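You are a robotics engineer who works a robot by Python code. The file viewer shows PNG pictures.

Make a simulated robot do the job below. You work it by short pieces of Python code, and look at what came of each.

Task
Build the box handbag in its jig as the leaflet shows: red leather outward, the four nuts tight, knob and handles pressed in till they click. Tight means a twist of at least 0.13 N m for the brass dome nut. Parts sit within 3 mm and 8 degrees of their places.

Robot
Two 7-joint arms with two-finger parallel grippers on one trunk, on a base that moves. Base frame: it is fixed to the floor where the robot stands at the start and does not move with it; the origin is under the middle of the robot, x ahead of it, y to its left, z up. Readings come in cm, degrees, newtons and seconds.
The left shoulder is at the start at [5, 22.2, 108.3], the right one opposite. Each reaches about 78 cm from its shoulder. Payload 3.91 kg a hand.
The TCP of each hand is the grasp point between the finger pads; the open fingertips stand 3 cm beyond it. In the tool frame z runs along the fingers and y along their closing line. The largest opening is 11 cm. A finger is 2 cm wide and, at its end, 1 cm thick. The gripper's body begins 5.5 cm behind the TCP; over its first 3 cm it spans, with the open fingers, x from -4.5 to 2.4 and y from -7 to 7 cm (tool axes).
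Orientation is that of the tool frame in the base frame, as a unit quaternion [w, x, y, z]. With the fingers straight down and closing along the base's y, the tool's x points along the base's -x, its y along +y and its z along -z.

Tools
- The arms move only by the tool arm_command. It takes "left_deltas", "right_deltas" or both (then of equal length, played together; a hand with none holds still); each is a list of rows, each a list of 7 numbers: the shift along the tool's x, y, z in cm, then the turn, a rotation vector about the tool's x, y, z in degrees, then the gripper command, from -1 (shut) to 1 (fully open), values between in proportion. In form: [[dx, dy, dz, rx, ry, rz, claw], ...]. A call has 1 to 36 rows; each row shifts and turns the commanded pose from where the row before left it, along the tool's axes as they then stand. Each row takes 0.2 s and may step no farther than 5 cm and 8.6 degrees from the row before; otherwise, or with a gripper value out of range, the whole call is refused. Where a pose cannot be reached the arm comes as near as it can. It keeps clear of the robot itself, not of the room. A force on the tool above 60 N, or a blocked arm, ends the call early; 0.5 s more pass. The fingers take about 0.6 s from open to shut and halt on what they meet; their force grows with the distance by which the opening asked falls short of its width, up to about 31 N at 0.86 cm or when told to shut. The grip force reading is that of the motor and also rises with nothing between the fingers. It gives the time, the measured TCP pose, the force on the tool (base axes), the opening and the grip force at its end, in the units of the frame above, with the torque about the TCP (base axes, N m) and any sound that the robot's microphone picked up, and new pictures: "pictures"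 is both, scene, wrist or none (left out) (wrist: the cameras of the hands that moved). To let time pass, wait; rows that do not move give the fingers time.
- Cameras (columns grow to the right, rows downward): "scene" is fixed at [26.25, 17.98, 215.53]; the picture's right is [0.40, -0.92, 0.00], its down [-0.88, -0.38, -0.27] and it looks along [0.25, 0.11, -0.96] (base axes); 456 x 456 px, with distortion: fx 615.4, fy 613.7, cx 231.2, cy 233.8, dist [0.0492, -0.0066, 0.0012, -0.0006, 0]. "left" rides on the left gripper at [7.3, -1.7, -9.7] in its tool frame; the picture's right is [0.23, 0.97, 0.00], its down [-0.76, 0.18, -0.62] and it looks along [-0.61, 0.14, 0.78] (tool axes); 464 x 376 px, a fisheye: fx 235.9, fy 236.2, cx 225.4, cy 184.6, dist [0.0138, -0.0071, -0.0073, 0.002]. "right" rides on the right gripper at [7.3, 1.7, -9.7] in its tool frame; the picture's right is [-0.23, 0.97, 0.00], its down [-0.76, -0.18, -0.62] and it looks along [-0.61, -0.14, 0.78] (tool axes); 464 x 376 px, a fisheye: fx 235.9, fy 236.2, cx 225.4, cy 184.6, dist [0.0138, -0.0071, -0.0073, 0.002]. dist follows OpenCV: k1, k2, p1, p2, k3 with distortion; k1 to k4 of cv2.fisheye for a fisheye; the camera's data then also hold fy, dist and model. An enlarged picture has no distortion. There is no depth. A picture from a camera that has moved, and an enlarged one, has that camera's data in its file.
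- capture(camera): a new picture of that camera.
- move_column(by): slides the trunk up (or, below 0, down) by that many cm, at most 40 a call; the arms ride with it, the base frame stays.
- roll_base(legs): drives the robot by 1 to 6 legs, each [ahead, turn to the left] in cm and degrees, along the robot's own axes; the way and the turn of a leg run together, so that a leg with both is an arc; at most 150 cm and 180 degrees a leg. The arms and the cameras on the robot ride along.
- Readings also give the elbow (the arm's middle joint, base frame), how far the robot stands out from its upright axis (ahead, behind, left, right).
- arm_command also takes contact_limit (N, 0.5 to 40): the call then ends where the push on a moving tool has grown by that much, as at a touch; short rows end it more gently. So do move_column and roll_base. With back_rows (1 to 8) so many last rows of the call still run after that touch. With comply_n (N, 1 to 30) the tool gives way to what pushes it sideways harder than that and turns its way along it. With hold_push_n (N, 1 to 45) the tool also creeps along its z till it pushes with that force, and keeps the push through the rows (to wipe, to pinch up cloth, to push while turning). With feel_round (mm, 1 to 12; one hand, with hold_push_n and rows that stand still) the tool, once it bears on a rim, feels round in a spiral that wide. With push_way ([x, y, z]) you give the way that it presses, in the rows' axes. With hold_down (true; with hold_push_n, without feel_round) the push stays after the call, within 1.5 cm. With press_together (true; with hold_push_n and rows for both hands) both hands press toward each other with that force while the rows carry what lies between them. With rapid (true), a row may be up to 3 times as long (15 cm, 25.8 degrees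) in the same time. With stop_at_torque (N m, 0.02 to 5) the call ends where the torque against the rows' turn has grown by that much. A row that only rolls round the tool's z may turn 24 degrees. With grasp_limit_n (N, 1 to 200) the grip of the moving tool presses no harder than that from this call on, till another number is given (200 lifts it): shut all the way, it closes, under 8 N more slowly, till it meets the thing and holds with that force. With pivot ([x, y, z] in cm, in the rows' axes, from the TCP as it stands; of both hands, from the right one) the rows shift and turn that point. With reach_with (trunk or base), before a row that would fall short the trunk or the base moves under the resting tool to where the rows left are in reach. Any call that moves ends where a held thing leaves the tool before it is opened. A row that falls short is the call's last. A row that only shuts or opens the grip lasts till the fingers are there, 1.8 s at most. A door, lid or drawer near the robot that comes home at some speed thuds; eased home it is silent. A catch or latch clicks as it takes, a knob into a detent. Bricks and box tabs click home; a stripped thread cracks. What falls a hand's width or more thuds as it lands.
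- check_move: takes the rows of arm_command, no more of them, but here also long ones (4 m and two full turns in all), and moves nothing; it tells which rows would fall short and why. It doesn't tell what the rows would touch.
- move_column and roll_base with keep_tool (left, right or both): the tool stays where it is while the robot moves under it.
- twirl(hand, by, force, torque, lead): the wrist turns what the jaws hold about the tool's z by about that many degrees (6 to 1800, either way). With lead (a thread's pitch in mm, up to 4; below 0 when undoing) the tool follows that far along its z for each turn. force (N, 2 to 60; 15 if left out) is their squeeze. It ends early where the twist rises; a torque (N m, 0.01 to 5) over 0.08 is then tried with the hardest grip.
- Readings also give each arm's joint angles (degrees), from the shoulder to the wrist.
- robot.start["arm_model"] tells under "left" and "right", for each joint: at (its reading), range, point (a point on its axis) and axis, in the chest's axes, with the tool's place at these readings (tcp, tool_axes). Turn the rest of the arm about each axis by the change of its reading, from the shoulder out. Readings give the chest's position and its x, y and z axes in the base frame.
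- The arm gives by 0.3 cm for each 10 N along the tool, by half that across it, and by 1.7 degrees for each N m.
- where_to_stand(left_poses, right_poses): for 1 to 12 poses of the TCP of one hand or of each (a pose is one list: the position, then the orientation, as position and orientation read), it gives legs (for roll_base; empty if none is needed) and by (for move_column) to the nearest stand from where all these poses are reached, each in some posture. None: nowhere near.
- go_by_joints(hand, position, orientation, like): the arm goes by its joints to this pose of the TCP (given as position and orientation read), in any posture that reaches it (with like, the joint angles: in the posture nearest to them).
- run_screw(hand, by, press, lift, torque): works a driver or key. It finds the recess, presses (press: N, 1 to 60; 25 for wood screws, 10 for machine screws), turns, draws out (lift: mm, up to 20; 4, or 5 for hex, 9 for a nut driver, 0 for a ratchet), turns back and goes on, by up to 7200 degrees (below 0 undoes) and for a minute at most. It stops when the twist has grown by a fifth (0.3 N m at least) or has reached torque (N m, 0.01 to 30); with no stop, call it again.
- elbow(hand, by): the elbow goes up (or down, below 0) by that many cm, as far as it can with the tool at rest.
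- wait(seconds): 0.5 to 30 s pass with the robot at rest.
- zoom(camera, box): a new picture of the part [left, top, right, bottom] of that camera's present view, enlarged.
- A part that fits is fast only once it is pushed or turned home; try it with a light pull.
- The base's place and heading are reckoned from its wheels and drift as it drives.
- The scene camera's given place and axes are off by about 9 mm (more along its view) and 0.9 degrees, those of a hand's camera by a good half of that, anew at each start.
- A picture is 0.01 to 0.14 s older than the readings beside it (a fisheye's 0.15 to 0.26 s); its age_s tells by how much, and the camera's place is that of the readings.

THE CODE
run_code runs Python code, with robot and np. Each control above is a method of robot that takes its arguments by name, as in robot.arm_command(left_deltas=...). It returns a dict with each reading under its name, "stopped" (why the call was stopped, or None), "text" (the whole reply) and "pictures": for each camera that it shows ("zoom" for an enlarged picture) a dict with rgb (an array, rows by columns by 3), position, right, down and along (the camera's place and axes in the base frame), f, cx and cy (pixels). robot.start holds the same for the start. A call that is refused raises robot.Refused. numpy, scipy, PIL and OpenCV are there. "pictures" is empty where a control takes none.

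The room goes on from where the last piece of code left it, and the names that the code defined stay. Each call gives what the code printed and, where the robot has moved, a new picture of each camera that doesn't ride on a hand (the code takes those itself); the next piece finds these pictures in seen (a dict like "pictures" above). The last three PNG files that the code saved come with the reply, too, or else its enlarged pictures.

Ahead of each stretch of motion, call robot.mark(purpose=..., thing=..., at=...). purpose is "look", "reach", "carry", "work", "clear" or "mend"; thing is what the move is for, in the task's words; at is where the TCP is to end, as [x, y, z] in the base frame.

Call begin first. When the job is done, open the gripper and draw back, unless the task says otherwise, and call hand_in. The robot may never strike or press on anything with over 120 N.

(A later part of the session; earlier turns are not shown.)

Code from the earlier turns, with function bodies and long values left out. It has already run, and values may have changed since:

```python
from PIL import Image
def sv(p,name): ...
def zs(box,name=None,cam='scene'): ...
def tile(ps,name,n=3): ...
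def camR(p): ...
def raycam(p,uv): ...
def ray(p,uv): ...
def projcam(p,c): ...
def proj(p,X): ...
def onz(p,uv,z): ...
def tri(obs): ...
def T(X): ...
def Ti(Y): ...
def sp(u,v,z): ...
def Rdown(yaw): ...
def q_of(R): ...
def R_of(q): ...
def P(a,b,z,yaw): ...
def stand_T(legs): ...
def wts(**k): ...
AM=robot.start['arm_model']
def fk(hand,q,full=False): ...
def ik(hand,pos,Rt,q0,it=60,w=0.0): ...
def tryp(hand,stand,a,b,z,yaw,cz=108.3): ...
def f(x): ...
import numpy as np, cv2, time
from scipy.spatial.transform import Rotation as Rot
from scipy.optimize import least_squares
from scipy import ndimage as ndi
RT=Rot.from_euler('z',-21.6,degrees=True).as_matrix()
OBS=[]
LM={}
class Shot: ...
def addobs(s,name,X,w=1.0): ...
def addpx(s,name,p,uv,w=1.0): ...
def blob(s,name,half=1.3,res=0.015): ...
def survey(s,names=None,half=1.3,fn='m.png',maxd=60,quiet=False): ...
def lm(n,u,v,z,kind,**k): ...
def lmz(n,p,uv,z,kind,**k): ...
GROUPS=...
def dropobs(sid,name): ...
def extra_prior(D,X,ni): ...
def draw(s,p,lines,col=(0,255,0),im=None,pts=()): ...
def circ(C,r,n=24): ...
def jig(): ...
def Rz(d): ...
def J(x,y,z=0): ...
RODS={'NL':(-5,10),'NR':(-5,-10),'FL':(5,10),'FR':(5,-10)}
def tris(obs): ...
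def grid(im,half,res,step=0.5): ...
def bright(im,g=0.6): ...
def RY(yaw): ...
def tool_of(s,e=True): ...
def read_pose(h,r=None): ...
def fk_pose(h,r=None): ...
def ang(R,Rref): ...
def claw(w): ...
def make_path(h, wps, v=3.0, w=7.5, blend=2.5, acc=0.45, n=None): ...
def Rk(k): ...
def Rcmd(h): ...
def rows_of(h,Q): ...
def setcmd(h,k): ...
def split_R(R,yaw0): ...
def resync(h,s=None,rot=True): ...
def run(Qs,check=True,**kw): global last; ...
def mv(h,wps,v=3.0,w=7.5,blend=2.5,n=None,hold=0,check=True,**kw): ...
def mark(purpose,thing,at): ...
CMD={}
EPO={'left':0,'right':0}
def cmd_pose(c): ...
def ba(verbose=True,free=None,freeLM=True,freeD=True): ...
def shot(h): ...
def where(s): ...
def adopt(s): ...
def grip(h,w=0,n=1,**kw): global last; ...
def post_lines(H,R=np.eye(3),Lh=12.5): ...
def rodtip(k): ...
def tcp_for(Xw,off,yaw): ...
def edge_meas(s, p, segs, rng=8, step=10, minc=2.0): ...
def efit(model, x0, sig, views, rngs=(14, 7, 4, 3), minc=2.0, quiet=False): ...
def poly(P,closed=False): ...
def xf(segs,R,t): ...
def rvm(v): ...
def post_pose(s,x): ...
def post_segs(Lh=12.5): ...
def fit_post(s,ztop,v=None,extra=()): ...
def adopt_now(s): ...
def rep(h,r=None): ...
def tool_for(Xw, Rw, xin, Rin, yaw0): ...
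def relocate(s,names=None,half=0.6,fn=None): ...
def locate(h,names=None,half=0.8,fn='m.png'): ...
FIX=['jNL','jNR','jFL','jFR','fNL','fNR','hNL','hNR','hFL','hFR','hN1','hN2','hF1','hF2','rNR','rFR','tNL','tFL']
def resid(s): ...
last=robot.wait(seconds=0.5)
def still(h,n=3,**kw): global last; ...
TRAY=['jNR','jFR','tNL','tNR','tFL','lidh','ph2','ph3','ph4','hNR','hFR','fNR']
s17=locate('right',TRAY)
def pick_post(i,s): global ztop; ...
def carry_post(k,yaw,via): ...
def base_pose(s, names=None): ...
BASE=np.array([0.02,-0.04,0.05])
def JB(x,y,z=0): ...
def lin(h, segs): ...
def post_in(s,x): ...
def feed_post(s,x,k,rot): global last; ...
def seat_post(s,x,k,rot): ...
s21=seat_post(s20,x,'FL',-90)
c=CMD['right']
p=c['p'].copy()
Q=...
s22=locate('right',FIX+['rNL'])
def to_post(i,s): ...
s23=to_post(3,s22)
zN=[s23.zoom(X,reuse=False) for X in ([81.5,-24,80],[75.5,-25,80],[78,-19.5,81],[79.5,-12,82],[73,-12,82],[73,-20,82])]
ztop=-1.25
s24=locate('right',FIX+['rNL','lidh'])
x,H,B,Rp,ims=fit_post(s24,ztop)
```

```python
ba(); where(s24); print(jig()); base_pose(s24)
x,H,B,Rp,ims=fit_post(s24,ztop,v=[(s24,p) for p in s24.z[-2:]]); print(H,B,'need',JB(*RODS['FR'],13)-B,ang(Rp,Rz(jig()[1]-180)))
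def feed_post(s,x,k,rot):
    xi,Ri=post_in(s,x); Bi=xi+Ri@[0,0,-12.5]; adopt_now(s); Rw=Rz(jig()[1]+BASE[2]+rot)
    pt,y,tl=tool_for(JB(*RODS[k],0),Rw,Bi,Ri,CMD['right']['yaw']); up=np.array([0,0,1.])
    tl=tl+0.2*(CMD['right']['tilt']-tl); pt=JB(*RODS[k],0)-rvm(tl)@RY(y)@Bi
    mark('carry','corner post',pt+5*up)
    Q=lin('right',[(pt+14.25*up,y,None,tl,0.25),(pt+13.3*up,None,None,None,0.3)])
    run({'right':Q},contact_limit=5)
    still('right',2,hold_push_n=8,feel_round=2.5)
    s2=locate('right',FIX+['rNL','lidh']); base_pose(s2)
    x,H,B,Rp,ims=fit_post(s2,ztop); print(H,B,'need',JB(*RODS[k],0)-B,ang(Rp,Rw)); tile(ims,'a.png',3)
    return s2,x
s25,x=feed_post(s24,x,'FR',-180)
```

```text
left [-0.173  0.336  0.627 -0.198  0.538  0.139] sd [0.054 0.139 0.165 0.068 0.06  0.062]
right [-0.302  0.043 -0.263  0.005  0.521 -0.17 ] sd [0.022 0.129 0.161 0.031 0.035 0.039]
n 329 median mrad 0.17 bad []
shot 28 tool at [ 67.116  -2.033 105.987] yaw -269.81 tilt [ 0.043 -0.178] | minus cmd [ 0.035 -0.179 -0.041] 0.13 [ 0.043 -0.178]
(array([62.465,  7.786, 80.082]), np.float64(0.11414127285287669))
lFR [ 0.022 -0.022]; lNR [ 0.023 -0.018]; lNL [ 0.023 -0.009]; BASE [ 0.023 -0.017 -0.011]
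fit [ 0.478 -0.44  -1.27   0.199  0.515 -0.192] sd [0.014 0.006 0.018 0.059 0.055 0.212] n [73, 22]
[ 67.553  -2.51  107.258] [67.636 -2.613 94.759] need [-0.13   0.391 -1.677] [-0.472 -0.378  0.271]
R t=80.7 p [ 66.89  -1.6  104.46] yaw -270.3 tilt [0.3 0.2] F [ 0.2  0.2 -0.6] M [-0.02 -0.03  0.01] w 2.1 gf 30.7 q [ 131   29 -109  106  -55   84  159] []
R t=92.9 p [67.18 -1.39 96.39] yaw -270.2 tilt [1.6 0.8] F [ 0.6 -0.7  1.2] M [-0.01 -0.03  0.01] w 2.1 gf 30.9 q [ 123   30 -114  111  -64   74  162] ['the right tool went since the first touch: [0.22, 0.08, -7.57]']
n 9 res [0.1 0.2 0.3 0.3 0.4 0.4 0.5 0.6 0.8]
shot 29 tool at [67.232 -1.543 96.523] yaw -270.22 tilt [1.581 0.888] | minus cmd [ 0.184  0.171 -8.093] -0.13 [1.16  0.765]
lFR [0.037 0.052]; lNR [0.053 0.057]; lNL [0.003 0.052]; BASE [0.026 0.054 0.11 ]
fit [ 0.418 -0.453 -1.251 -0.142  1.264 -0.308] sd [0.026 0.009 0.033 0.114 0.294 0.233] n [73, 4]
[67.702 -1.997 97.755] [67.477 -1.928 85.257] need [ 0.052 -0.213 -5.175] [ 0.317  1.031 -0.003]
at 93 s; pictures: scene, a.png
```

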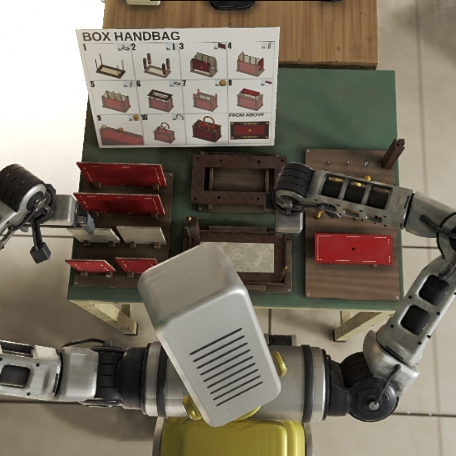

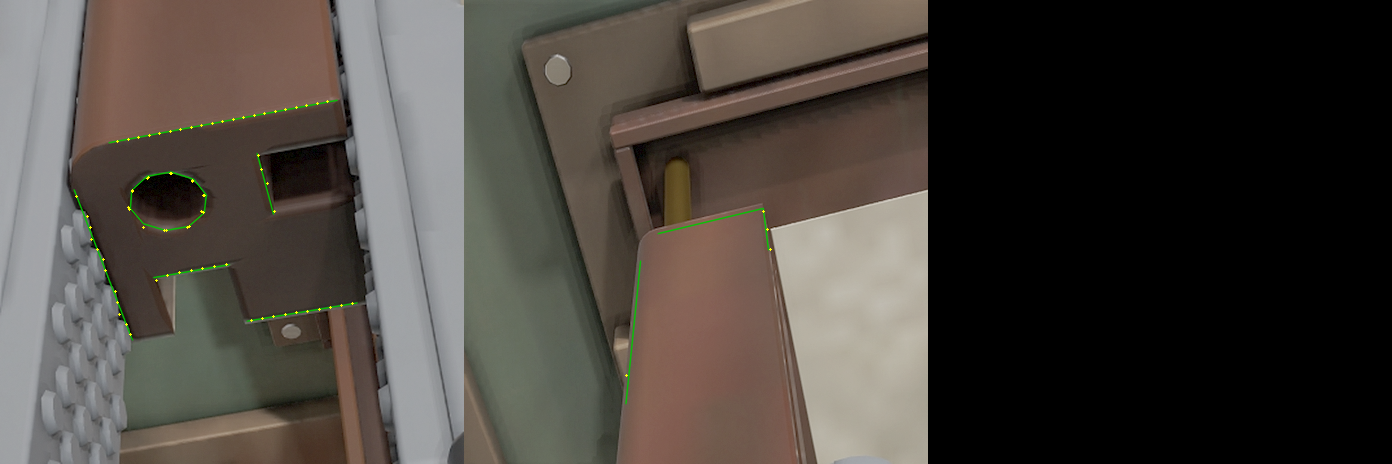

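```python
def fit_post(s,ztop,v=None,x0=None):
    x=np.array([0.42,-0.43,ztop,0,0,0]) if x0 is None else np.array(x0); H,Rp=post_pose(s,x)
    if v is None: v=[(s,s.zoom(H+Rp@[0.4,-0.4,0],margin=180)),(s,s.zoom(H+Rp@[0.3,0.7,-12],margin=150))]
    top,low=post_segs()
    low=[low[0],((1.5,.7,-12.5),(1.5,.7,-10.5)),((-.7,.33,-12.5),(-.7,.33,-7))]
    def model(x,k):
        H,Rp=post_pose(s,x); return xf(top if k==0 else low,Rp,H)
    x,ims=efit(model,x,[0.15,0.1,0.04,0.5,1.5,0.5],v,rngs=(20,12,7,4,3))
    H,Rp=post_pose(s,x); return x,H,H+Rp@[0,0,-12.5],Rp,ims
x,H,B,Rp,ims=fit_post(s25,ztop,x0=[0.42,-0.45,-1.25,0.2,1.7,-0.2]); print(H,B,'need',JB(*RODS['FR'],0)-B,ang(Rp,Rz(jig()[1]-180))); tile(ims,'a.png',3)
```

```text
fit [ 0.442 -0.447 -1.284  0.043  1.607 -0.372] sd [0.015 0.006 0.018 0.059 0.056 0.234] n [71, 24]
[67.698 -2.021 97.787] [67.513 -2.027 85.288] need [ 0.017 -0.113 -5.206] [-0.026  0.846  0.05 ]
at 93 s; pictures: a.png
```

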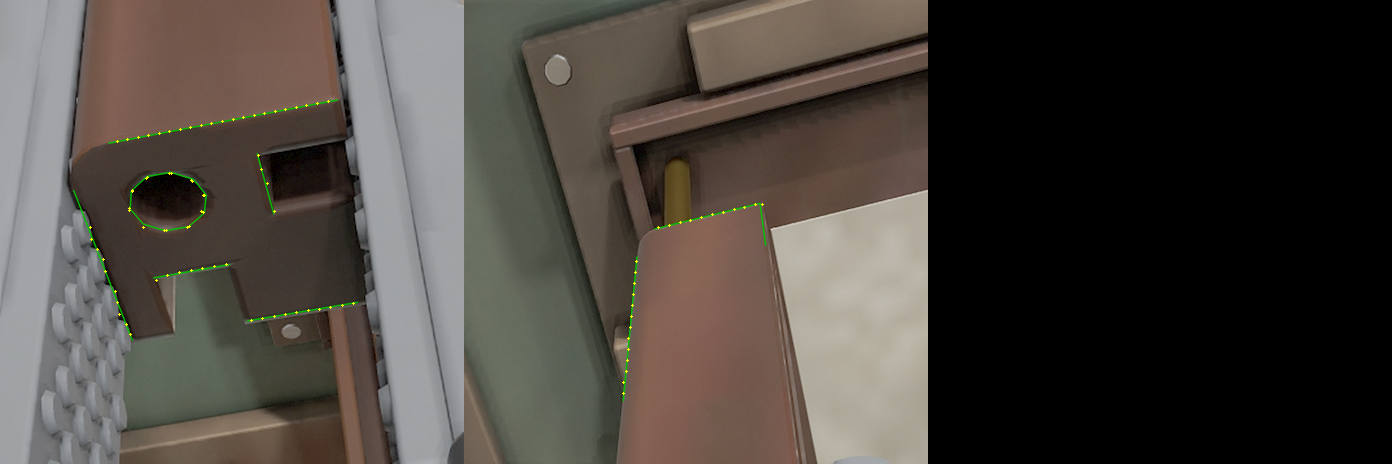

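```python
def seat_post(s,x,k,rot):
    xi,Ri=post_in(s,x); Bi=xi+Ri@[0,0,-12.5]; adopt_now(s); Rw=Rz(jig()[1]+BASE[2]+rot)
    tg=JB(*RODS[k],0)-0.06*np.r_[np.sign(RODS[k]),0]
    pt,y,tl=tool_for(tg,Rw,Bi,Ri,CMD['right']['yaw']); up=np.array([0,0,1.])
    mark('carry','corner post',pt)
    Q=lin('right',[(pt+3.4*up,y,None,tl,0.5),(pt+0.9*up,None,None,None,0.5),(pt-0.5*up,None,None,None,0.25)])
    run({'right':Q},contact_limit=6); EPO['right']+=1
    s2=locate('right',FIX+['rNL','lidh']); base_pose(s2); x2,H,B,Rp,ims=fit_post(s2,ztop,x0=x); print(H,B,'need',JB(*RODS[k],0)-B,ang(Rp,Rw)); tile(ims,'a.png',3)
    return s2
s26=seat_post(s25,x,'FR',-180)
```

```text
R t=96.6 p [66.89 -1.7  91.1 ] yaw -270.3 tilt [ 1.4 -0. ] F [0.3 1.4 0.6] M [-0.06  0.01 -0.01] w 2.1 gf 30.8 q [ 118   29 -118  114  -72   67  166] ["stopped in row 15 (right hand): the force on the tool changed by as much as was asked; the commanded pose now lies on the row's line, as far along as "]
n 9 res [0.1 0.2 0.2 0.3 0.3 0.3 0.4 0.8 1. ]
shot 30 tool at [66.94  -1.606 91.164] yaw -270.24 tilt [ 1.473 -0.062] | minus cmd [-0.082 -0.004  0.352] -0.10 [-0.134 -0.106]
lFR [-0.077 -0.008]; lNR [-0.053  0.04 ]; lNL [0.008 0.038]; BASE [-0.027  0.02  -0.239]
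fit [ 0.446 -0.445 -1.29   0.11   1.541 -0.401] sd [0.015 0.006 0.018 0.059 0.058 0.254] n [66, 23]
[67.382 -2.087 92.443] [67.419 -2.102 79.943] need [-0.004 -0.104  0.139] [-0.068 -0.17  -0.069]
at 97 s; pictures: scene, a.png
```

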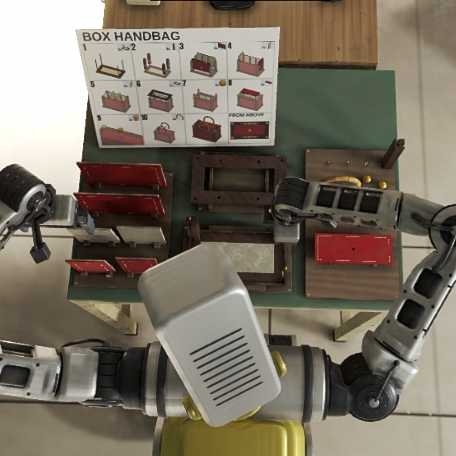

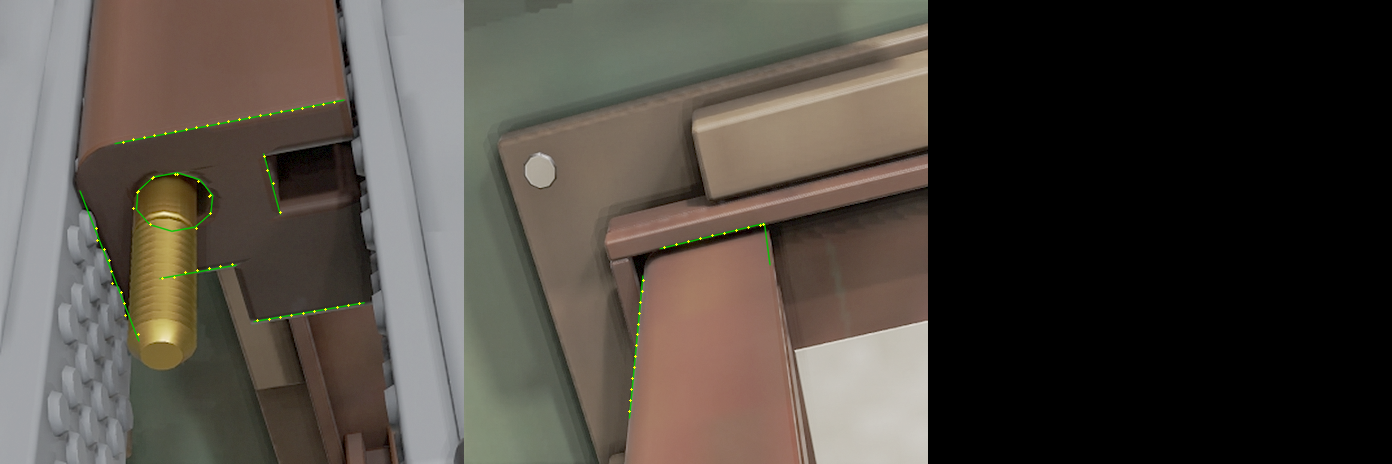

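```python
s27=to_post(4,s26)
zN2=[s27.zoom(X,reuse=False) for X in ([81.5,-24,80],[75.5,-25,80])]
Image.fromarray(cv2.resize(s27.p['rgb'],None,fx=1.5,fy=1.5)).save('b.png')
```

```text
R t=97.2 p [66.77 -1.5  91.19] yaw -270.3 tilt [ 1.4 -0. ] F [-0.7 -0.6  0.4] M [0.   0.01 0.  ] w 4.23 gf 0.0 q [ 118   29 -118  114  -72   67  166] []
R t=103.1 p [ 86.38 -27.03  96.03] yaw -90.0 tilt [0.1 0.3] F [-0.  -0.1  0.1] M [ 0.02  0.01 -0.02] w 4.43 gf 0.2 q [ 102   39 -101   54  -81   93  -76] []
n 4 res [0.2 0.3 0.3 0.7]
shot 31 tool at [ 86.432 -27.077  96.168] yaw -89.98 tilt [-0.024  0.235] | minus cmd [-0.016 -0.18  -0.116] 0.02 [-0.024  0.235]
at 103 s; pictures: scene, b.png
```

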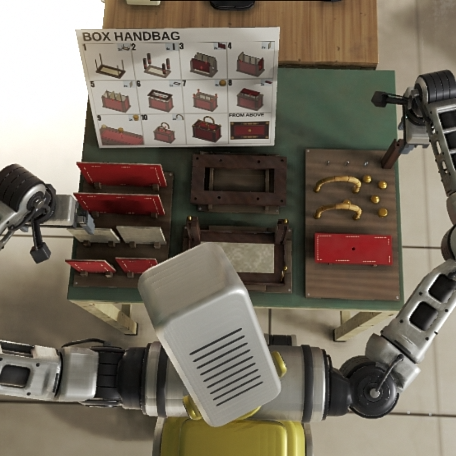

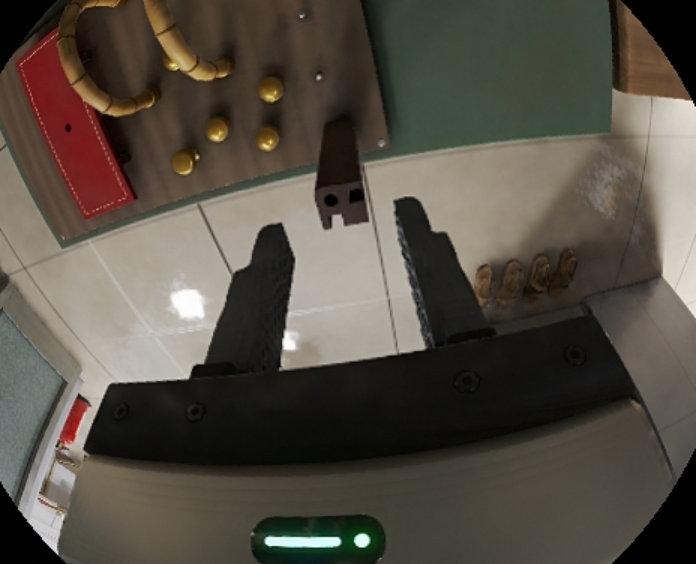

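```python
def pick_post(i,s):
    adopt_now(s)
    G=LM['ph%d'%i]['X']+[0.4,-0.4,-1.3]; yj=jig()[1]
    tl=0.3*CMD['right']['tilt']
    mark('reach','corner post',G)
    mv('right',[(G+[0,0,3.3],-90+yj,4.2,tl),(G,None,3.6)],v=2.2,blend=1.5)
    grip('right',0)
    LM['ph%d'%i]['gone']=True
pick_post(4,s27)
assert 2.0<last['right_grip_width']<2.3
ztop=-1.28
carry_post('NR',0,lambda p0,tg:[(p0+[-7,5,16.0],-70)])
s28=locate('right',FIX+['rNL','lidh','tNR','tFR']); base_pose(s28)
x,H,B,Rp,ims=fit_post(s28,ztop); print(H,B,'need',JB(*RODS['NR'],13)-B,ang(Rp,Rz(jig()[1]+90)))
ims[1]=draw(s28,s28.z[-1],[circ(JB(*RODS['NR'],h),0.25) for h in (0,14)],im=ims[1],col=(255,0,255))
tile(ims+[s28.p['rgb']],'a.png',3)
```

```text
R t=104.4 p [ 86.4  -26.71  90.49] yaw -89.6 tilt [-0.3 -0. ] F [-0.5  0.3 -1. ] M [0.01 0.02 0.03] w 3.6 gf 0.1 q [  96   40 -101   56  -82   87  -75] []
R t=104.9 p [ 86.4  -26.71  90.47] yaw -89.6 tilt [-0.3 -0. ] F [-0.6 -0.1  1.4] M [-0.03 -0.01 -0.03] w 2.13 gf 30.8 q [  96   40 -101   56  -82   87  -75] []
R t=108.8 p [ 57.7   -1.77 106.11] yaw 0.2 tilt [ 0.1 -0.1] F [0.2 0.8 0.2] M [0.   0.01 0.  ] w 2.12 gf 31.0 q [118  35 -83 123 -58  96 -89] []
n 15 res [ 0.   0.1  0.2  0.2  0.3  0.3  0.3  0.4  0.4  0.4  0.5  0.5  0.5  0.7 12.7]
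shot 32 tool at [ 57.805  -1.791 106.056] yaw 0.30 tilt [-0.015 -0.188] | minus cmd [-0.069  0.043  0.054] 0.19 [-0.007 -0.258]
lFL [ 0.003 -0.008]; lFR [-0.051 -0.018]; lNR [-0.038  0.029]; lNL [0.009 0.017]; BASE [-0.02   0.005 -0.192]
fit [ 0.294 -0.422 -1.256  0.165  0.074  0.185] sd [0.02  0.008 0.026 0.053 0.071 0.264] n [70, 24]
[ 57.509  -2.214 107.311] [57.534 -2.253 94.811] need [-0.103  0.051 -1.729] [-0.18  -0.114  0.001]
at 109 s; pictures: scene, a.png
```

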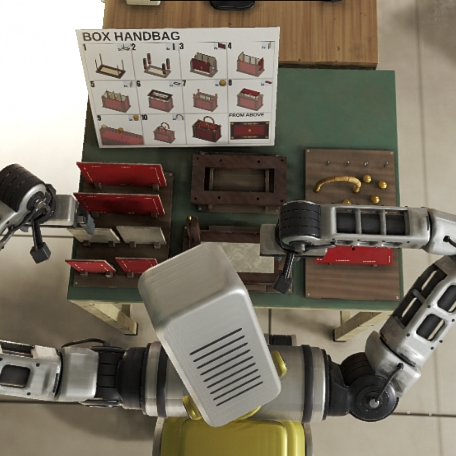

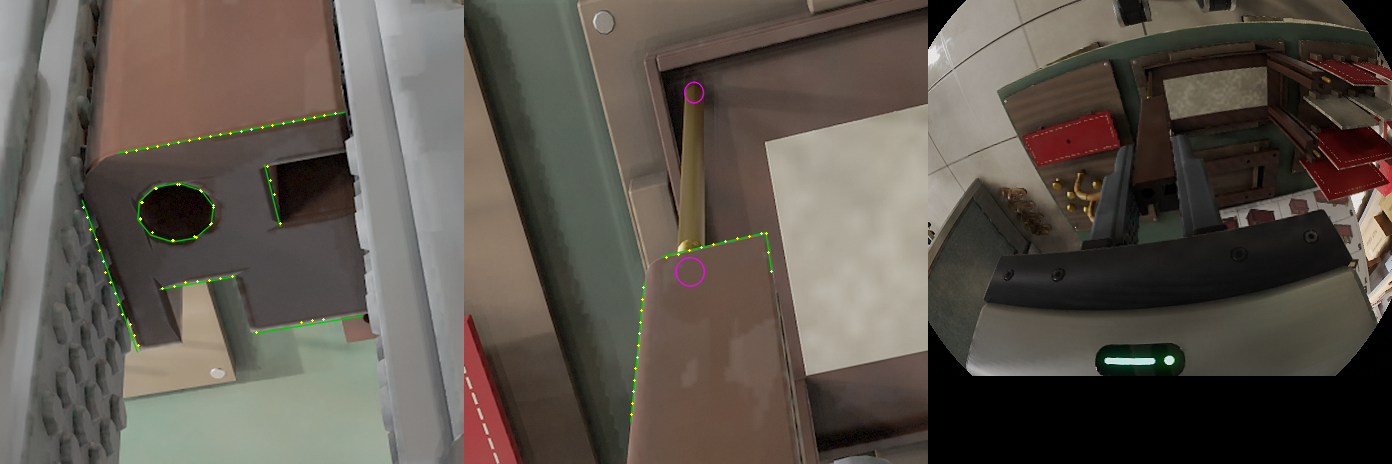

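```python
def clean(s,thr=2.5):
    for o in [o for o in OBS if o[0]==s.id]:
        c=s.cc(LM[o[1]]['X'])[0]
        if 1000*np.linalg.norm(np.cross(o[2],c/np.linalg.norm(c)))>thr: dropobs(o[0],o[1])
clean(s28); ztop=-1.18
x,H,B,Rp,ims=fit_post(s28,ztop,x0=[0.35,-0.42,-1.18,0.16,0,0.1]); print(H,B,'need',JB(*RODS['NR'],13)-B)
def feed_post(s,x,k,rot):
    xi,Ri=post_in(s,x); Bi=xi+Ri@[0,0,-12.5]; adopt_now(s); Rw=Rz(jig()[1]+BASE[2]+rot)
    pt,y,tl=tool_for(JB(*RODS[k],0),Rw,Bi,Ri,CMD['right']['yaw']); up=np.array([0,0,1.])
    tl=tl+0.3*(CMD['right']['tilt']-tl); pt=JB(*RODS[k],0)-rvm(tl)@RY(y)@Bi
    mark('carry','corner post',pt+5*up)
    Q=lin('right',[(pt+14.25*up,y,None,tl,0.25),(pt+13.3*up,None,None,None,0.3)])
    run({'right':Q},contact_limit=5)
    still('right',2,hold_push_n=5,feel_round=2)
    s2=locate('right',FIX+['rNL','lidh','tNR']); clean(s2); base_pose(s2)
    x,H,B,Rp,ims=fit_post(s2,ztop,x0=x); print(H,B,'need',JB(*RODS[k],0)-B,ang(Rp,Rw)); tile(ims,'a.png',3)
    return s2,x
s29,x=feed_post(s28,x,'NR',90)
```

```text
fit [ 0.208 -0.434 -1.142  0.188  0.307  0.102] sd [0.017 0.007 0.021 0.057 0.063 0.235] n [70, 24]
[ 57.595  -2.225 107.197] [57.569 -2.27  94.697] need [-0.138  0.067 -1.615]
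R t=110.4 p [ 57.59  -1.62 104.77] yaw 0.2 tilt [-0.  -0.1] F [-0.1 -0.7  0. ] M [-0.09  0.01  0.02] w 2.12 gf 31.1 q [117  35 -84 124 -59  95 -88] []
R t=121.9 p [57.5  -1.89 97.97] yaw -0.0 tilt [ 1.  -0.9] F [-0.9 -0.1 -0.8] M [-0.07  0.02  0.02] w 2.12 gf 31.5 q [109  37 -89 132 -71  88 -85] ['the right tool went since the first touch: [0.07, -0.22, -6.33]']
n 11 res [0.1 0.1 0.2 0.3 0.4 0.4 0.5 0.5 0.6 0.6 0.6]
shot 33 tool at [57.634 -1.899 97.98 ] yaw -0.11 tilt [ 0.946 -0.881] | minus cmd [-0.019 -0.146 -6.761] -0.13 [ 0.819 -0.61 ]
lFL [-0.007  0.008]; lNR [-0.01   0.022]; lNL [-0.011  0.023]; BASE [-0.012  0.016 -0.034]
fit [ 0.196 -0.442 -1.136  0.053  0.437  0.038] sd [0.017 0.007 0.022 0.061 0.062 0.239] n [72, 23]
[57.42  -2.359 99.106] [57.517 -2.164 86.608] need [-0.049 -0.041 -6.526] [ 0.894 -0.443 -0.063]
at 122 s; pictures: scene, a.png
```

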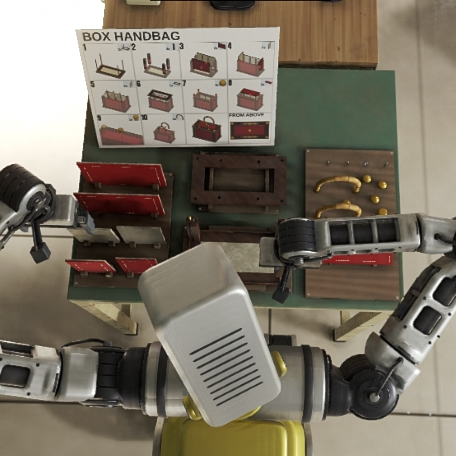

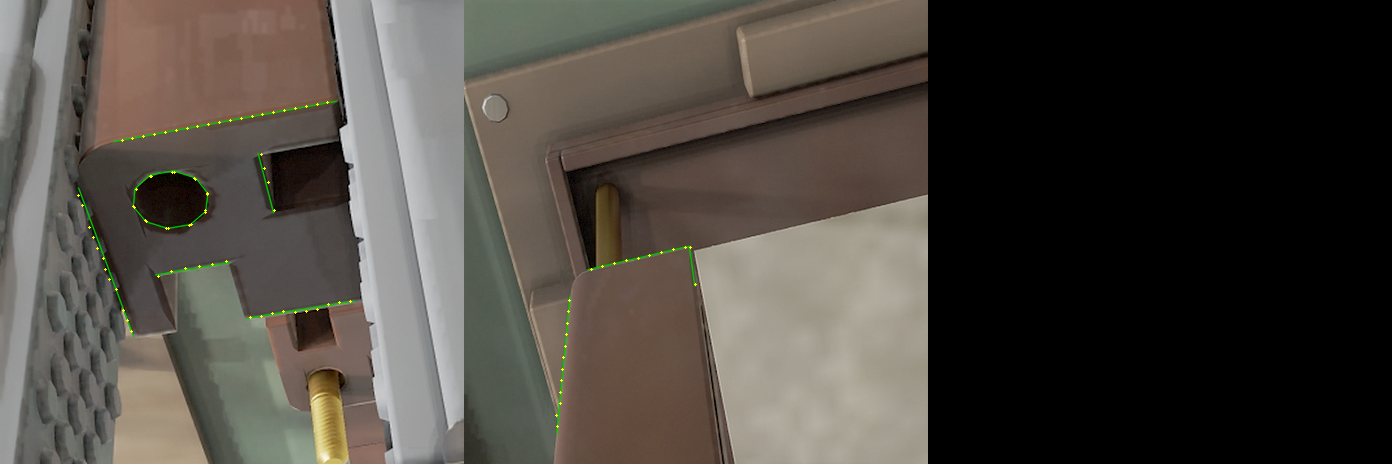

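```python
def seat_post(s,x,k,rot):
    xi,Ri=post_in(s,x); Bi=xi+Ri@[0,0,-12.5]; adopt_now(s); Rw=Rz(jig()[1]+BASE[2]+rot)
    tg=JB(*RODS[k],0)-0.06*np.r_[np.sign(RODS[k]),0]
    pt,y,tl=tool_for(tg,Rw,Bi,Ri,CMD['right']['yaw']); up=np.array([0,0,1.])
    tl=tl+0.15*(CMD['right']['tilt']-tl); pt=tg-rvm(tl)@RY(y)@Bi
    mark('carry','corner post',pt)
    Q=lin('right',[(pt+4.5*up,y,None,tl,0.5),(pt+0.9*up,None,None,None,0.5),(pt-0.5*up,None,None,None,0.25)])
    run({'right':Q},contact_limit=7); EPO['right']+=1
    s2=locate('right',FIX+['rNL','lidh','tNR']); clean(s2); base_pose(s2); x2,H,B,Rp,ims=fit_post(s2,ztop,x0=x); print(H,B,'need',JB(*RODS[k],0)-B,ang(Rp,Rw)); tile(ims,'a.png',3)
    return s2
s30=seat_post(s29,x,'NR',90)
```

```text
R t=126.4 p [57.66 -1.68 91.31] yaw -0.0 tilt [ 0.3 -0.4] F [ 0.4 -0.6  0.8] M [-0.07  0.03  0.03] w 2.12 gf 31.3 q [101  35 -96 134 -84  84 -82] ["stopped in row 19 (right hand): the force on the tool changed by as much as was asked; the commanded pose now lies on the row's line, as far along as "]
n 6 res [0.1 0.1 0.3 0.3 0.3 0.3]
shot 34 tool at [57.779 -1.724 91.37 ] yaw -0.08 tilt [ 0.285 -0.4  ] | minus cmd [0.061 0.004 0.421] -0.19 [0.097 0.104]
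lFL [0.052 0.038]; lNL [0.036 0.048]; BASE [ 0.027  0.042 -0.107]
fit [ 0.176 -0.481 -1.11  -0.099  0.407 -0.158] sd [0.017 0.007 0.021 0.06  0.061 0.26 ] n [68, 23]
[57.594 -2.211 92.476] [57.593 -2.127 79.977] need [-0.099 -0.046  0.105] [0.384 0.007 0.004]
at 126 s; pictures: scene, a.png
```

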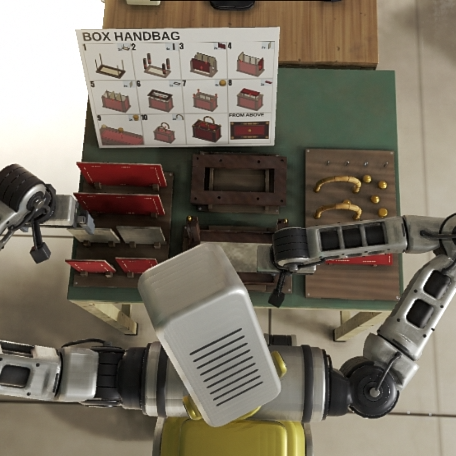

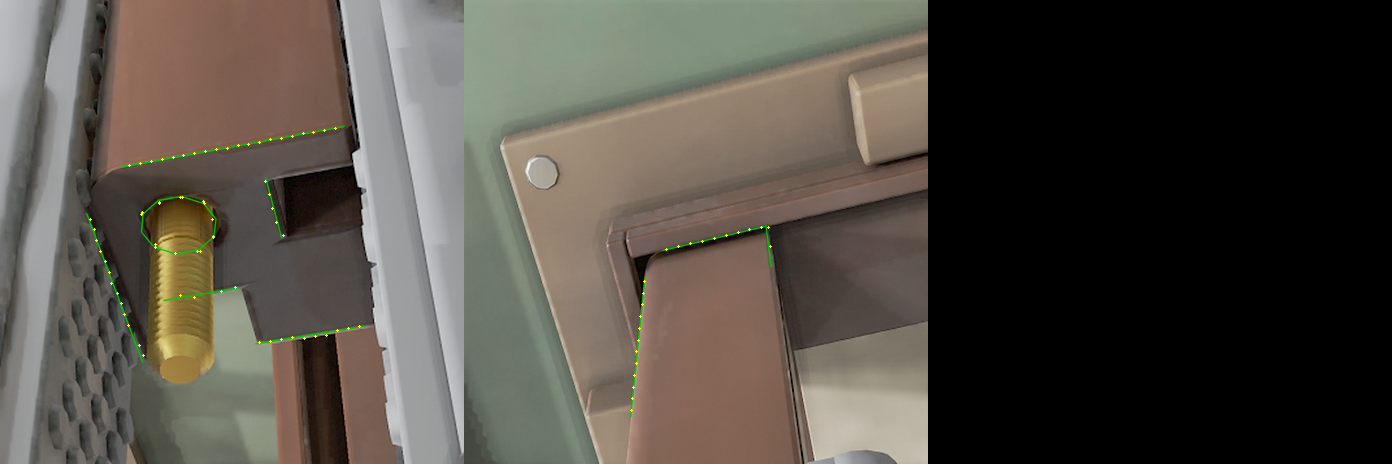

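```python
LFIX=FIX+['rNL']
sl=locate('left',LFIX); clean(sl)
sc=Shot('scene')
zt=91.5
def mosaic(s,O,half,res,pts,hz=38,ex=(0,-1,0),ey=(-1,0,0)):
    out=None
    for X in pts:
        if not s.sees(X): continue
        im=s.warp(s.zoom(X,half=hz,margin=60),O,ex,ey,half,res)
        m=ndi.binary_erosion(im.sum(2)>0,iterations=2)
        if out is None: out=im.copy(); have=m
        else: out[m&~have]=im[m&~have]; have=have|m
    return out
O=[69,33.5,zt]; pts=[[a,b,zt] for a in (58,65,72,79) for b in (25,33,42)]
a=mosaic(sc,O,(11,13),0.03,pts); b=mosaic(sl,O,(11,13),0.03,pts)
tile([grid(a,(11,13),0.03,1),grid(b,(11,13),0.03,1)],'a.png',2)
```

```text
n 10 res [0.1 0.1 0.1 0.1 0.1 0.1 0.2 0.2 0.2 0.3]
shot 35 tool at [ 60.899  40.915 108.452] yaw -0.05 tilt [-0.006 -0.005] | minus cmd [-0.03  -0.036 -0.029] -0.01 [-0.004  0.004]
at 126 s; pictures: a.png
```

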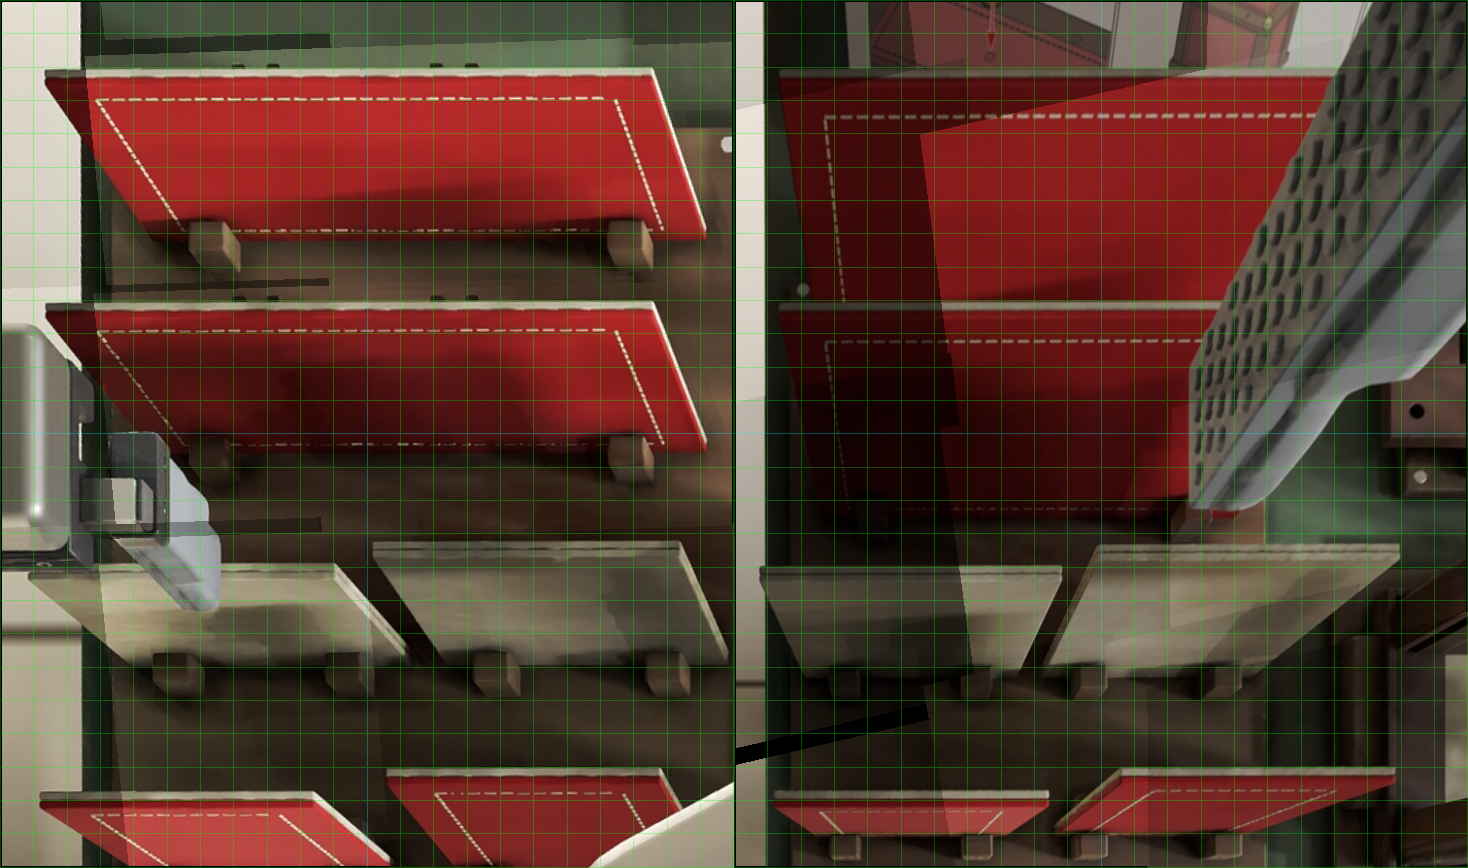

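```python
adopt_now(s30); adopt_now(sl)
p0=CMD['right']['p'].copy()
mark('clear','corner post',(61,-21,111)); grip('right',4.2)
QR=make_path('right',[(p0+[0,0,9],None,None,(0,0,0)),((61,-21,111),35,2.0)],v=3.0,blend=4)
QL=make_path('left',[((72.8,34.0,96.5),90,3.5,(0,0,0))],n=len(QR))
QL=np.r_[QL,QL[-1:],QL[-1:]]
mark('reach','long side panel',(72.8,34,96.5))
run({'right':QR,'left':QL})
LM['rFL']=dict(X=np.array([LM['rFR']['X'][0],LM['rNL']['X'][1],LM['rFR']['X'][2]]),kind='screw',r=0.275); GROUPS['r'].append('rFL'); LFIX.append('rFL')
s31=locate('left',LFIX); clean(s31); s32=locate('right',FIX+['lidh','tNR','tFR']); clean(s32)
ba(); where(s31)
tile([cv2.resize(s31.p['rgb'],None,fx=1.5,fy=1.5),cv2.resize(s32.p['rgb'],None,fx=1.5,fy=1.5)],'a.png',2)
```

```text
R t=127.0 p [57.66 -1.68 91.3 ] yaw -0.0 tilt [ 0.3 -0.4] F [ 0.3 -0.3 -0.2] M [0.   0.   0.01] w 4.26 gf 0.0 q [101  35 -96 134 -84  84 -82] []
R t=130.4 p [ 60.8  -21.03 111.1 ] yaw 35.4 tilt [ 0.  -0.1] F [-0.2  0.4 -0.6] M [ 0.01 -0.02 -0.02] w 1.95 gf 0.1 q [ 127   66  -87  115  -59  115 -159] []
L t=130.4 p [72.81 34.03 96.63] yaw 90.2 tilt [-0.   0.3] F [ 1.3 -0.1  0.5] M [ 0.01 -0.    0.  ] w 3.52 gf 0.1 q [-40 136  36 103 -59  70 -53] []
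n 1 res [0.3]
shot 37 tool at [72.797 33.931 96.57 ] yaw 90.22 tilt [-0.053  0.171] | minus cmd [-0.003 -0.069  0.07 ] 0.22 [-0.053  0.171]
n 11 res [0.  0.1 0.2 0.2 0.2 0.3 0.3 0.4 0.4 0.5 0.6]
shot 38 tool at [ 60.907 -21.026 111.082] yaw 35.34 tilt [-0.08  -0.036] | minus cmd [-0.093 -0.026  0.082] 0.34 [-0.08  -0.036]
left [-0.173  0.267  0.623 -0.214  0.603  0.114] sd [0.045 0.132 0.162 0.06  0.048 0.048]
right [-0.291  0.033 -0.229  0.002  0.533 -0.221] sd [0.016 0.128 0.159 0.023 0.027 0.029]
n 404 median mrad 0.18 bad []
shot 37 tool at [72.793 33.976 96.569] yaw 90.18 tilt [-0.026  0.174] | minus cmd [-0.007 -0.024  0.069] 0.18 [-0.026  0.174]
at 130 s; pictures: scene, a.png
```

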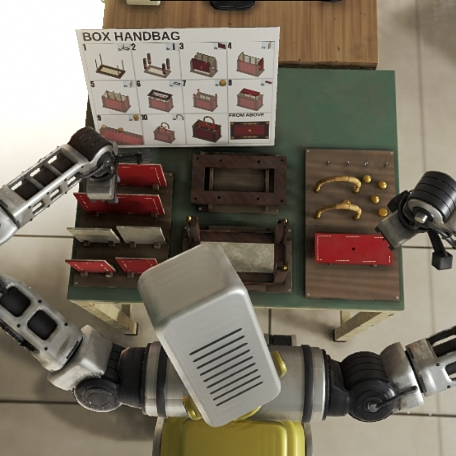

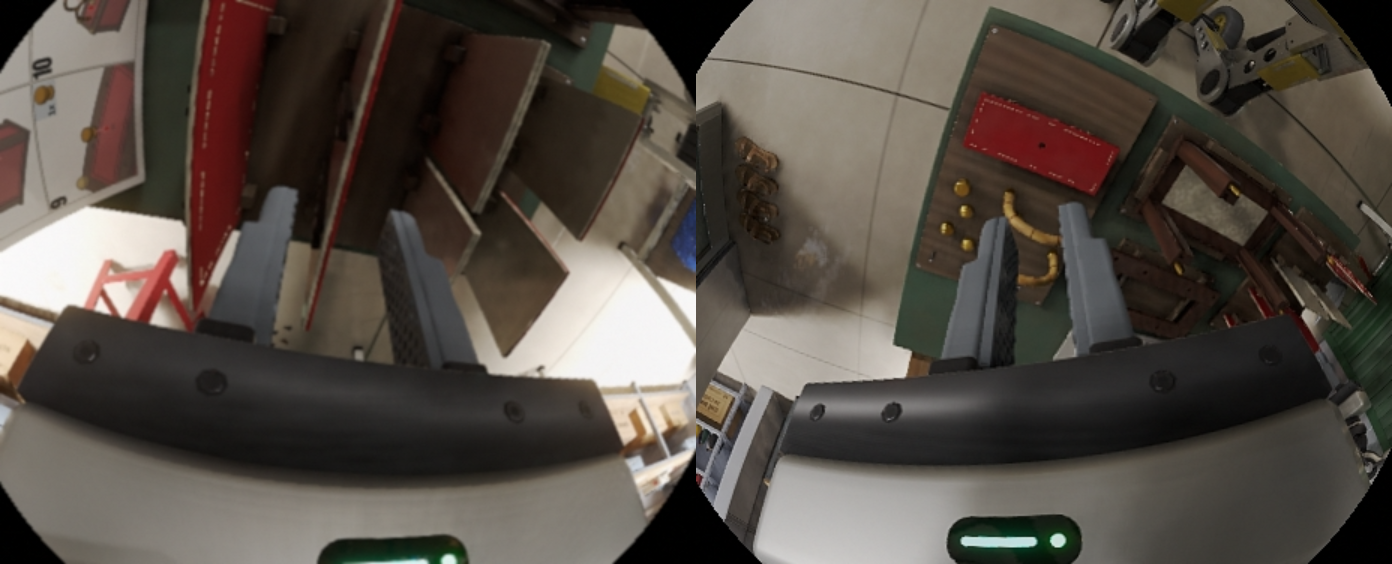

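```python
RACK={'p1':(79.39,34.02,91.5,18.2),'p2':(72.39,34.02,91.5,18.2),'d1':(65.38,39.2,90.85,9.2),'d2':(65.38,28.8,90.85,9.2),'e1':(58.38,39.18,91.5,8.2),'e2':(58.38,28.78,91.5,8.2)}
def box_lines(W,Hh,t=0.2):
    # panel frame: origin top centre, x across (towards lining = +x), y along, z up
    f=[np.array([[sx,-W/2,0],[sx,W/2,0],[sx,W/2,-Hh],[sx,-W/2,-Hh],[sx,-W/2,0]]) for sx in (-t,t)]
    return f
Rl=rvm([0,1.55,0]); Hp=np.array([72.72,34.02,91.5])
ims=[]
for X in ([72.7,42,91.5],[72.7,33,91.5],[72.7,26.5,91.5]):
    p=s31.zoom(X,reuse=False); ims.append(draw(s31,p,[l@Rl.T+Hp for l in box_lines(18.2,12.45)],im=bright(p['rgb'])))
tile(ims,'a.png',3)
```

```text
at 130 s; pictures: a.png
```

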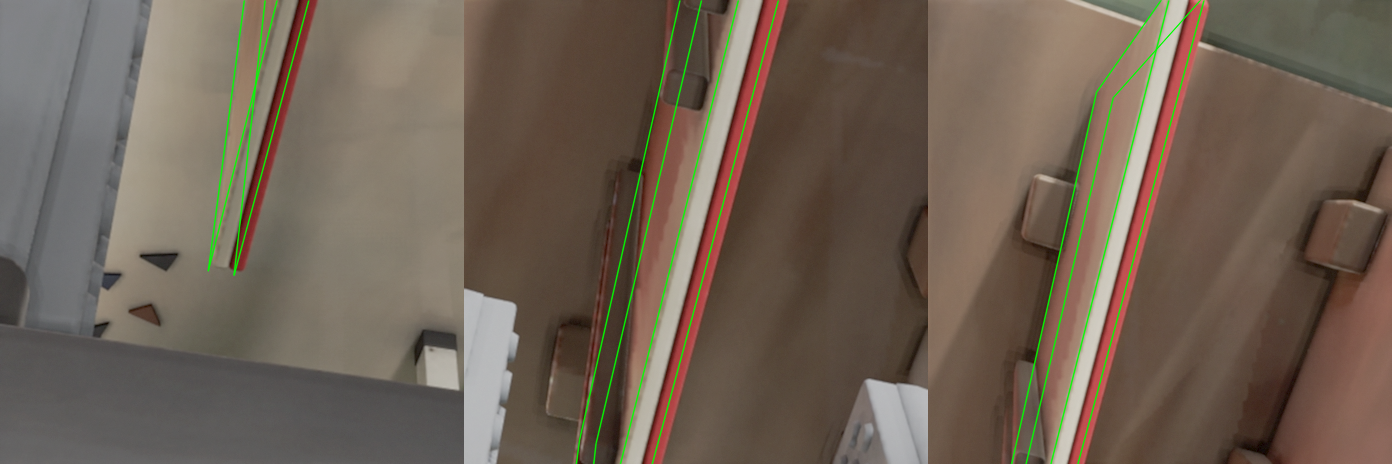

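```python
adopt_now(s31)
G=np.array([72.36,34.02,90.5]); yj=jig()[1]
mark('reach','long side panel',G)
mv('left',[(G+[0.1,0,3.5],90+yj,3.0,(0,0,0.)),(G,None,2.2)],v=2.2,blend=1.5)
grip('left',0)
```

```text
L t=132.1 p [72.33 34.21 90.45] yaw 90.2 tilt [ 0.1 -0.2] F [ 0.3 -0.4 -1.1] M [ 0.02 -0.01  0.02] w 2.19 gf 0.0 q [-46 137  32 106 -64  61 -50] []
L t=132.7 p [72.32 34.21 90.45] yaw 90.2 tilt [ 0.1 -0.2] F [-0.6 -0.6 -0.6] M [-0.03  0.06  0.01] w 0.4 gf 31.3 q [-46 137  32 106 -64  61 -50] []
at 133 s; pictures: scene
```

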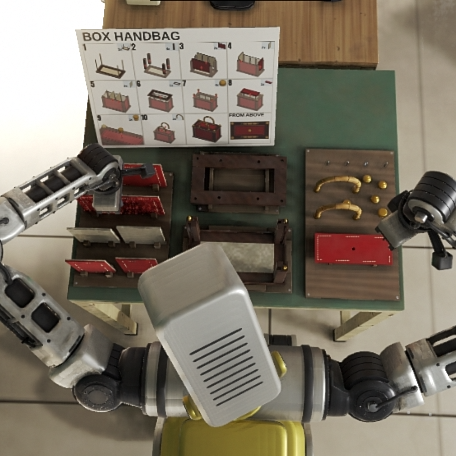

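```python
p0=CMD['left']['p'].copy(); tg=JB(-5,0,13.35+11.45)
mark('carry','long side panel',tg)
mv('left',[(p0+[0,0,13],),((68,28,107.4),),(tg+[0.3,2,2.4],),(tg,)],v=3.2,blend=4,hold=2)
s33=locate('left',LFIX); clean(s33); s34=locate('right',FIX+['lidh','tNR','tFR']); clean(s34)
tile([cv2.resize(s33.p['rgb'],None,fx=1.5,fy=1.5),cv2.resize(s34.p['rgb'],None,fx=1.5,fy=1.5)],'a.png',2)
```

```text
CHECK: left hand would fall short: row 13, 14, 15, 16 (row 13: joint 2 at its end (1 is at the shoulder); short by 2.7 cm and 0.0 degrees; another posture of the arm reaches the last pose; with reach_with the robot looks for a place from which the rows are in reach)
Traceback (most recent call last):
  File "code59", line 3, in <module>
    mv('left',[(p0+[0,0,13],),((68,28,107.4),),(tg+[0.3,2,2.4],),(tg,)],v=3.2,blend=4,hold=2)
    ~~^^^^^^^^^^^^^^^^^^^^^^^^^^^^^^^^^^^^^^^^^^^^^^^^^^^^^^^^^^^^^^^^^^^^^^^^^^^^^^^^^^^^^^^
RuntimeError: would fall short
at 133 s; pictures: scene
```

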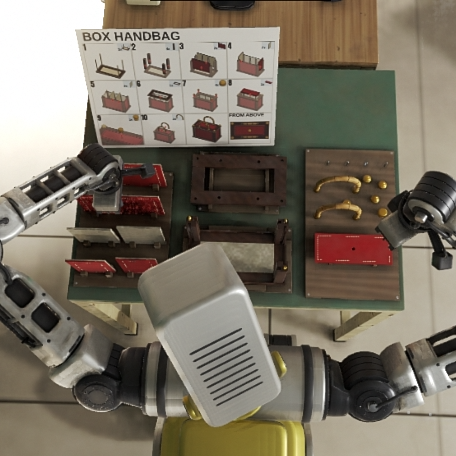

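```python
def chest():
    Rc=RT@np.array(last['chest axes']).T; return Rc,RT@np.array(last['chest position'])
def ikT(h,p,yaw,q0,it=60):
    Rc,tc=chest(); return ik(h,Rc.T@(np.array(p)-tc),Rc.T@RY(yaw),q0,it)
def fkT(h,q):
    Rc,tc=chest(); p,R,pts,_=fk(h,q,True); return Rc@p+tc,Rc@R,pts@Rc.T+tc
qB=np.array(last['left_joint angles'])
corn=np.array([[9.1,0,11.5],[-9.1,0,11.5],[9.1,0,-1],[-9.1,0,-1],[7.3,-1.7,-9.7]])
for ps,pe in [((72.4,34,110),(60,12,112)),((70,36,112),(64,22,112)),((66,38,110),(64,24,112))]:
    qs,e,m=ikT('left',ps,90,qB); qe,e2,m2=ikT('left',pe,90,[110,30,-90,110,-60,90,0]); print(ps,pe,np.round(qs),round(e,2),np.round(qe),round(e2,2))
    for t in np.linspace(0,1,9):
        p,R,pts=fkT('left',qs+(qe-qs)*t); c=corn@R.T+p
        print('  ',np.round(p,1),'tilt',round(np.degrees(np.arccos(-R[2,2]))),'minz',round(c[:,2].min(),1),np.round(c[np.argmin(c[:,2])]),'elbow',np.round(pts[3]))
```

```text
(72.4, 34, 110) (60, 12, 112) [-33. 137.  47.  92. -52.  92. -56.] 0.0 [135.  25. -94. 106. -47.  93.  -9.] 0.0
code60:13: RuntimeWarning: invalid value encountered in arccos
  print('  ',np.round(p,1),'tilt',round(np.degrees(np.arccos(-R[2,2]))),'minz',round(c[:,2].min(),1),np.round(c[np.argmin(c[:,2])]),'elbow',np.round(pts[3]))
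Traceback (most recent call last):
  File "code60", line 13, in <module>
    print('  ',np.round(p,1),'tilt',round(np.degrees(np.arccos(-R[2,2]))),'minz',round(c[:,2].min(),1),np.round(c[np.argmin(c[:,2])]),'elbow',np.round(pts[3]))
                                    ~~~~~^^^^^^^^^^^^^^^^^^^^^^^^^^^^^^^^
ValueError: cannot convert float NaN to integer
at 133 s; pictures: none, as the robot has not moved
```

```python
def jpath(qs,qe):
    for t in np.linspace(0,1,7):
        p,R,pts=fkT('left',qs+(qe-qs)*t); c=corn@R.T+p
        print('  ',np.round(p,1),'tilt',round(np.degrees(np.arccos(min(1,-R[2,2])))),'minz',round(c[:,2].min(),1),np.round(c[np.argmin(c[:,2])]),'elbow',np.round(pts[3]))
for ps,pe in [((72.4,34,110),(60,12,112)),((70,36,112),(64,22,112))]:
    qs,e,m=ikT('left',ps,90,qB); qe,e2,m2=ikT('left',pe,90,[110,30,-90,110,-60,90,0]); print(ps,pe,np.round(qs),round(e,2),np.round(qe),round(e2,2))
    jpath(qs,qe)
# self-motion manifold at a few poses
def manifold(h,p,yaw):
    out=[]
    for j1 in range(-60,171,15):
        best=None
        for j3 in (-120,-60,0,50):
            q=np.array([j1,90-40*np.sign(-j3-1e-3),j3,110,-60,90,0.]); Rc,tc=chest(); pos=Rc.T@(np.array(p)-tc); Rt=Rc.T@RY(yaw); rg=np.array(AM[h]['range'])
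            def f(x):
                pp,RR=fk(h,np.r_[j1,x]); return np.r_[pp-pos,20*Rot.from_matrix(Rt@RR.T).as_rotvec()]
            so=least_squares(f,np.clip(q[1:],rg[1:,0]+1,rg[1:,1]-1),bounds=(rg[1:,0],rg[1:,1]),max_nfev=40)
            if so.cost<0.01: out.append(tuple(np.round(np.r_[j1,so.x]).astype(int).tolist()))
    return sorted(set(out))
for q in manifold('left',(72.4,34,108),90): print(q,np.round(fkT('left',q)[2][3]))
```

```text
(72.4, 34, 110) (60, 12, 112) [-33. 137.  47.  92. -52.  92. -56.] 0.0 [135.  25. -94. 106. -47.  93.  -9.] 0.0
   [ 72.4  34.  110. ] tilt 0 minz 98.5 [72. 25. 98.] elbow [ 48.  49. 127.]
   [ 67.4  46.  112.5] tilt 14 minz 99.1 [65. 52. 99.] elbow [ 37.  55. 123.]
   [ 65.2  48.1 109. ] tilt 33 minz 94.5 [63. 48. 94.] elbow [ 34.  59. 114.]
   [ 67.4  40.5 107.3] tilt 48 minz 93.3 [65. 37. 93.] elbow [ 40.  59. 106.]
   [ 67.9  27.9 110.2] tilt 48 minz 96.3 [64. 25. 96.] elbow [ 49.  55. 107.]
   [ 63.8  16.6 112.8] tilt 31 minz 98.6 [61. 19. 99.] elbow [ 56.  49. 116.]
   [ 60.  12. 112.] tilt 0 minz 100.5 [ 60.  21. 100.] elbow [ 54.  40. 128.]
(70, 36, 112) (64, 22, 112) [-25. 135.  42.  94. -50.  94. -58.] 0.0 [ 137.   40. -102.  107.  -51.   98.  -24.] 0.0
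   [ 70.  36. 112.] tilt 0 minz 100.5 [ 70.  27. 100.] elbow [ 45.  50. 128.]
   [ 65.1  46.5 113.1] tilt 12 minz 100.0 [ 63.  53. 100.] elbow [ 36.  55. 123.]
   [ 63.   48.8 109.3] tilt 28 minz 94.9 [61. 51. 95.] elbow [ 33.  59. 115.]
   [ 64.9  43.3 106.6] tilt 40 minz 92.1 [63. 42. 92.] elbow [ 37.  59. 109.]
   [ 66.7  33.7 107.8] tilt 40 minz 93.3 [64. 33. 93.] elbow [ 45.  57. 108.]
   [ 65.7  25.3 110.2] tilt 25 minz 96.1 [64. 29. 96.] elbow [ 51.  53. 115.]
   [ 64.  22. 112.] tilt 0 minz 100.5 [ 64.  31. 100.] elbow [ 51.  47. 126.]
(-60, 128, 84, 95, -70, 106, -46) [ 52.  52. 118.]
(-45, 131, 63, 95, -62, 97, -50) [ 50.  51. 123.]
(-45, 131, 63, 95, 118, -97, 130) [ 50.  51. 123.]
(-30, 139, 39, 95, -49, 86, -58) [ 47.  48. 128.]
(120, 52, -96, 95, -70, 106, -46) [ 52.  52. 118.]
(135, 49, -117, 95, -62, 97, -50) [ 50.  51. 123.]
(150, 41, -141, 95, -49, 86, -58) [ 47.  48. 128.]
at 133 s; pictures: none, as the robot has not moved
```

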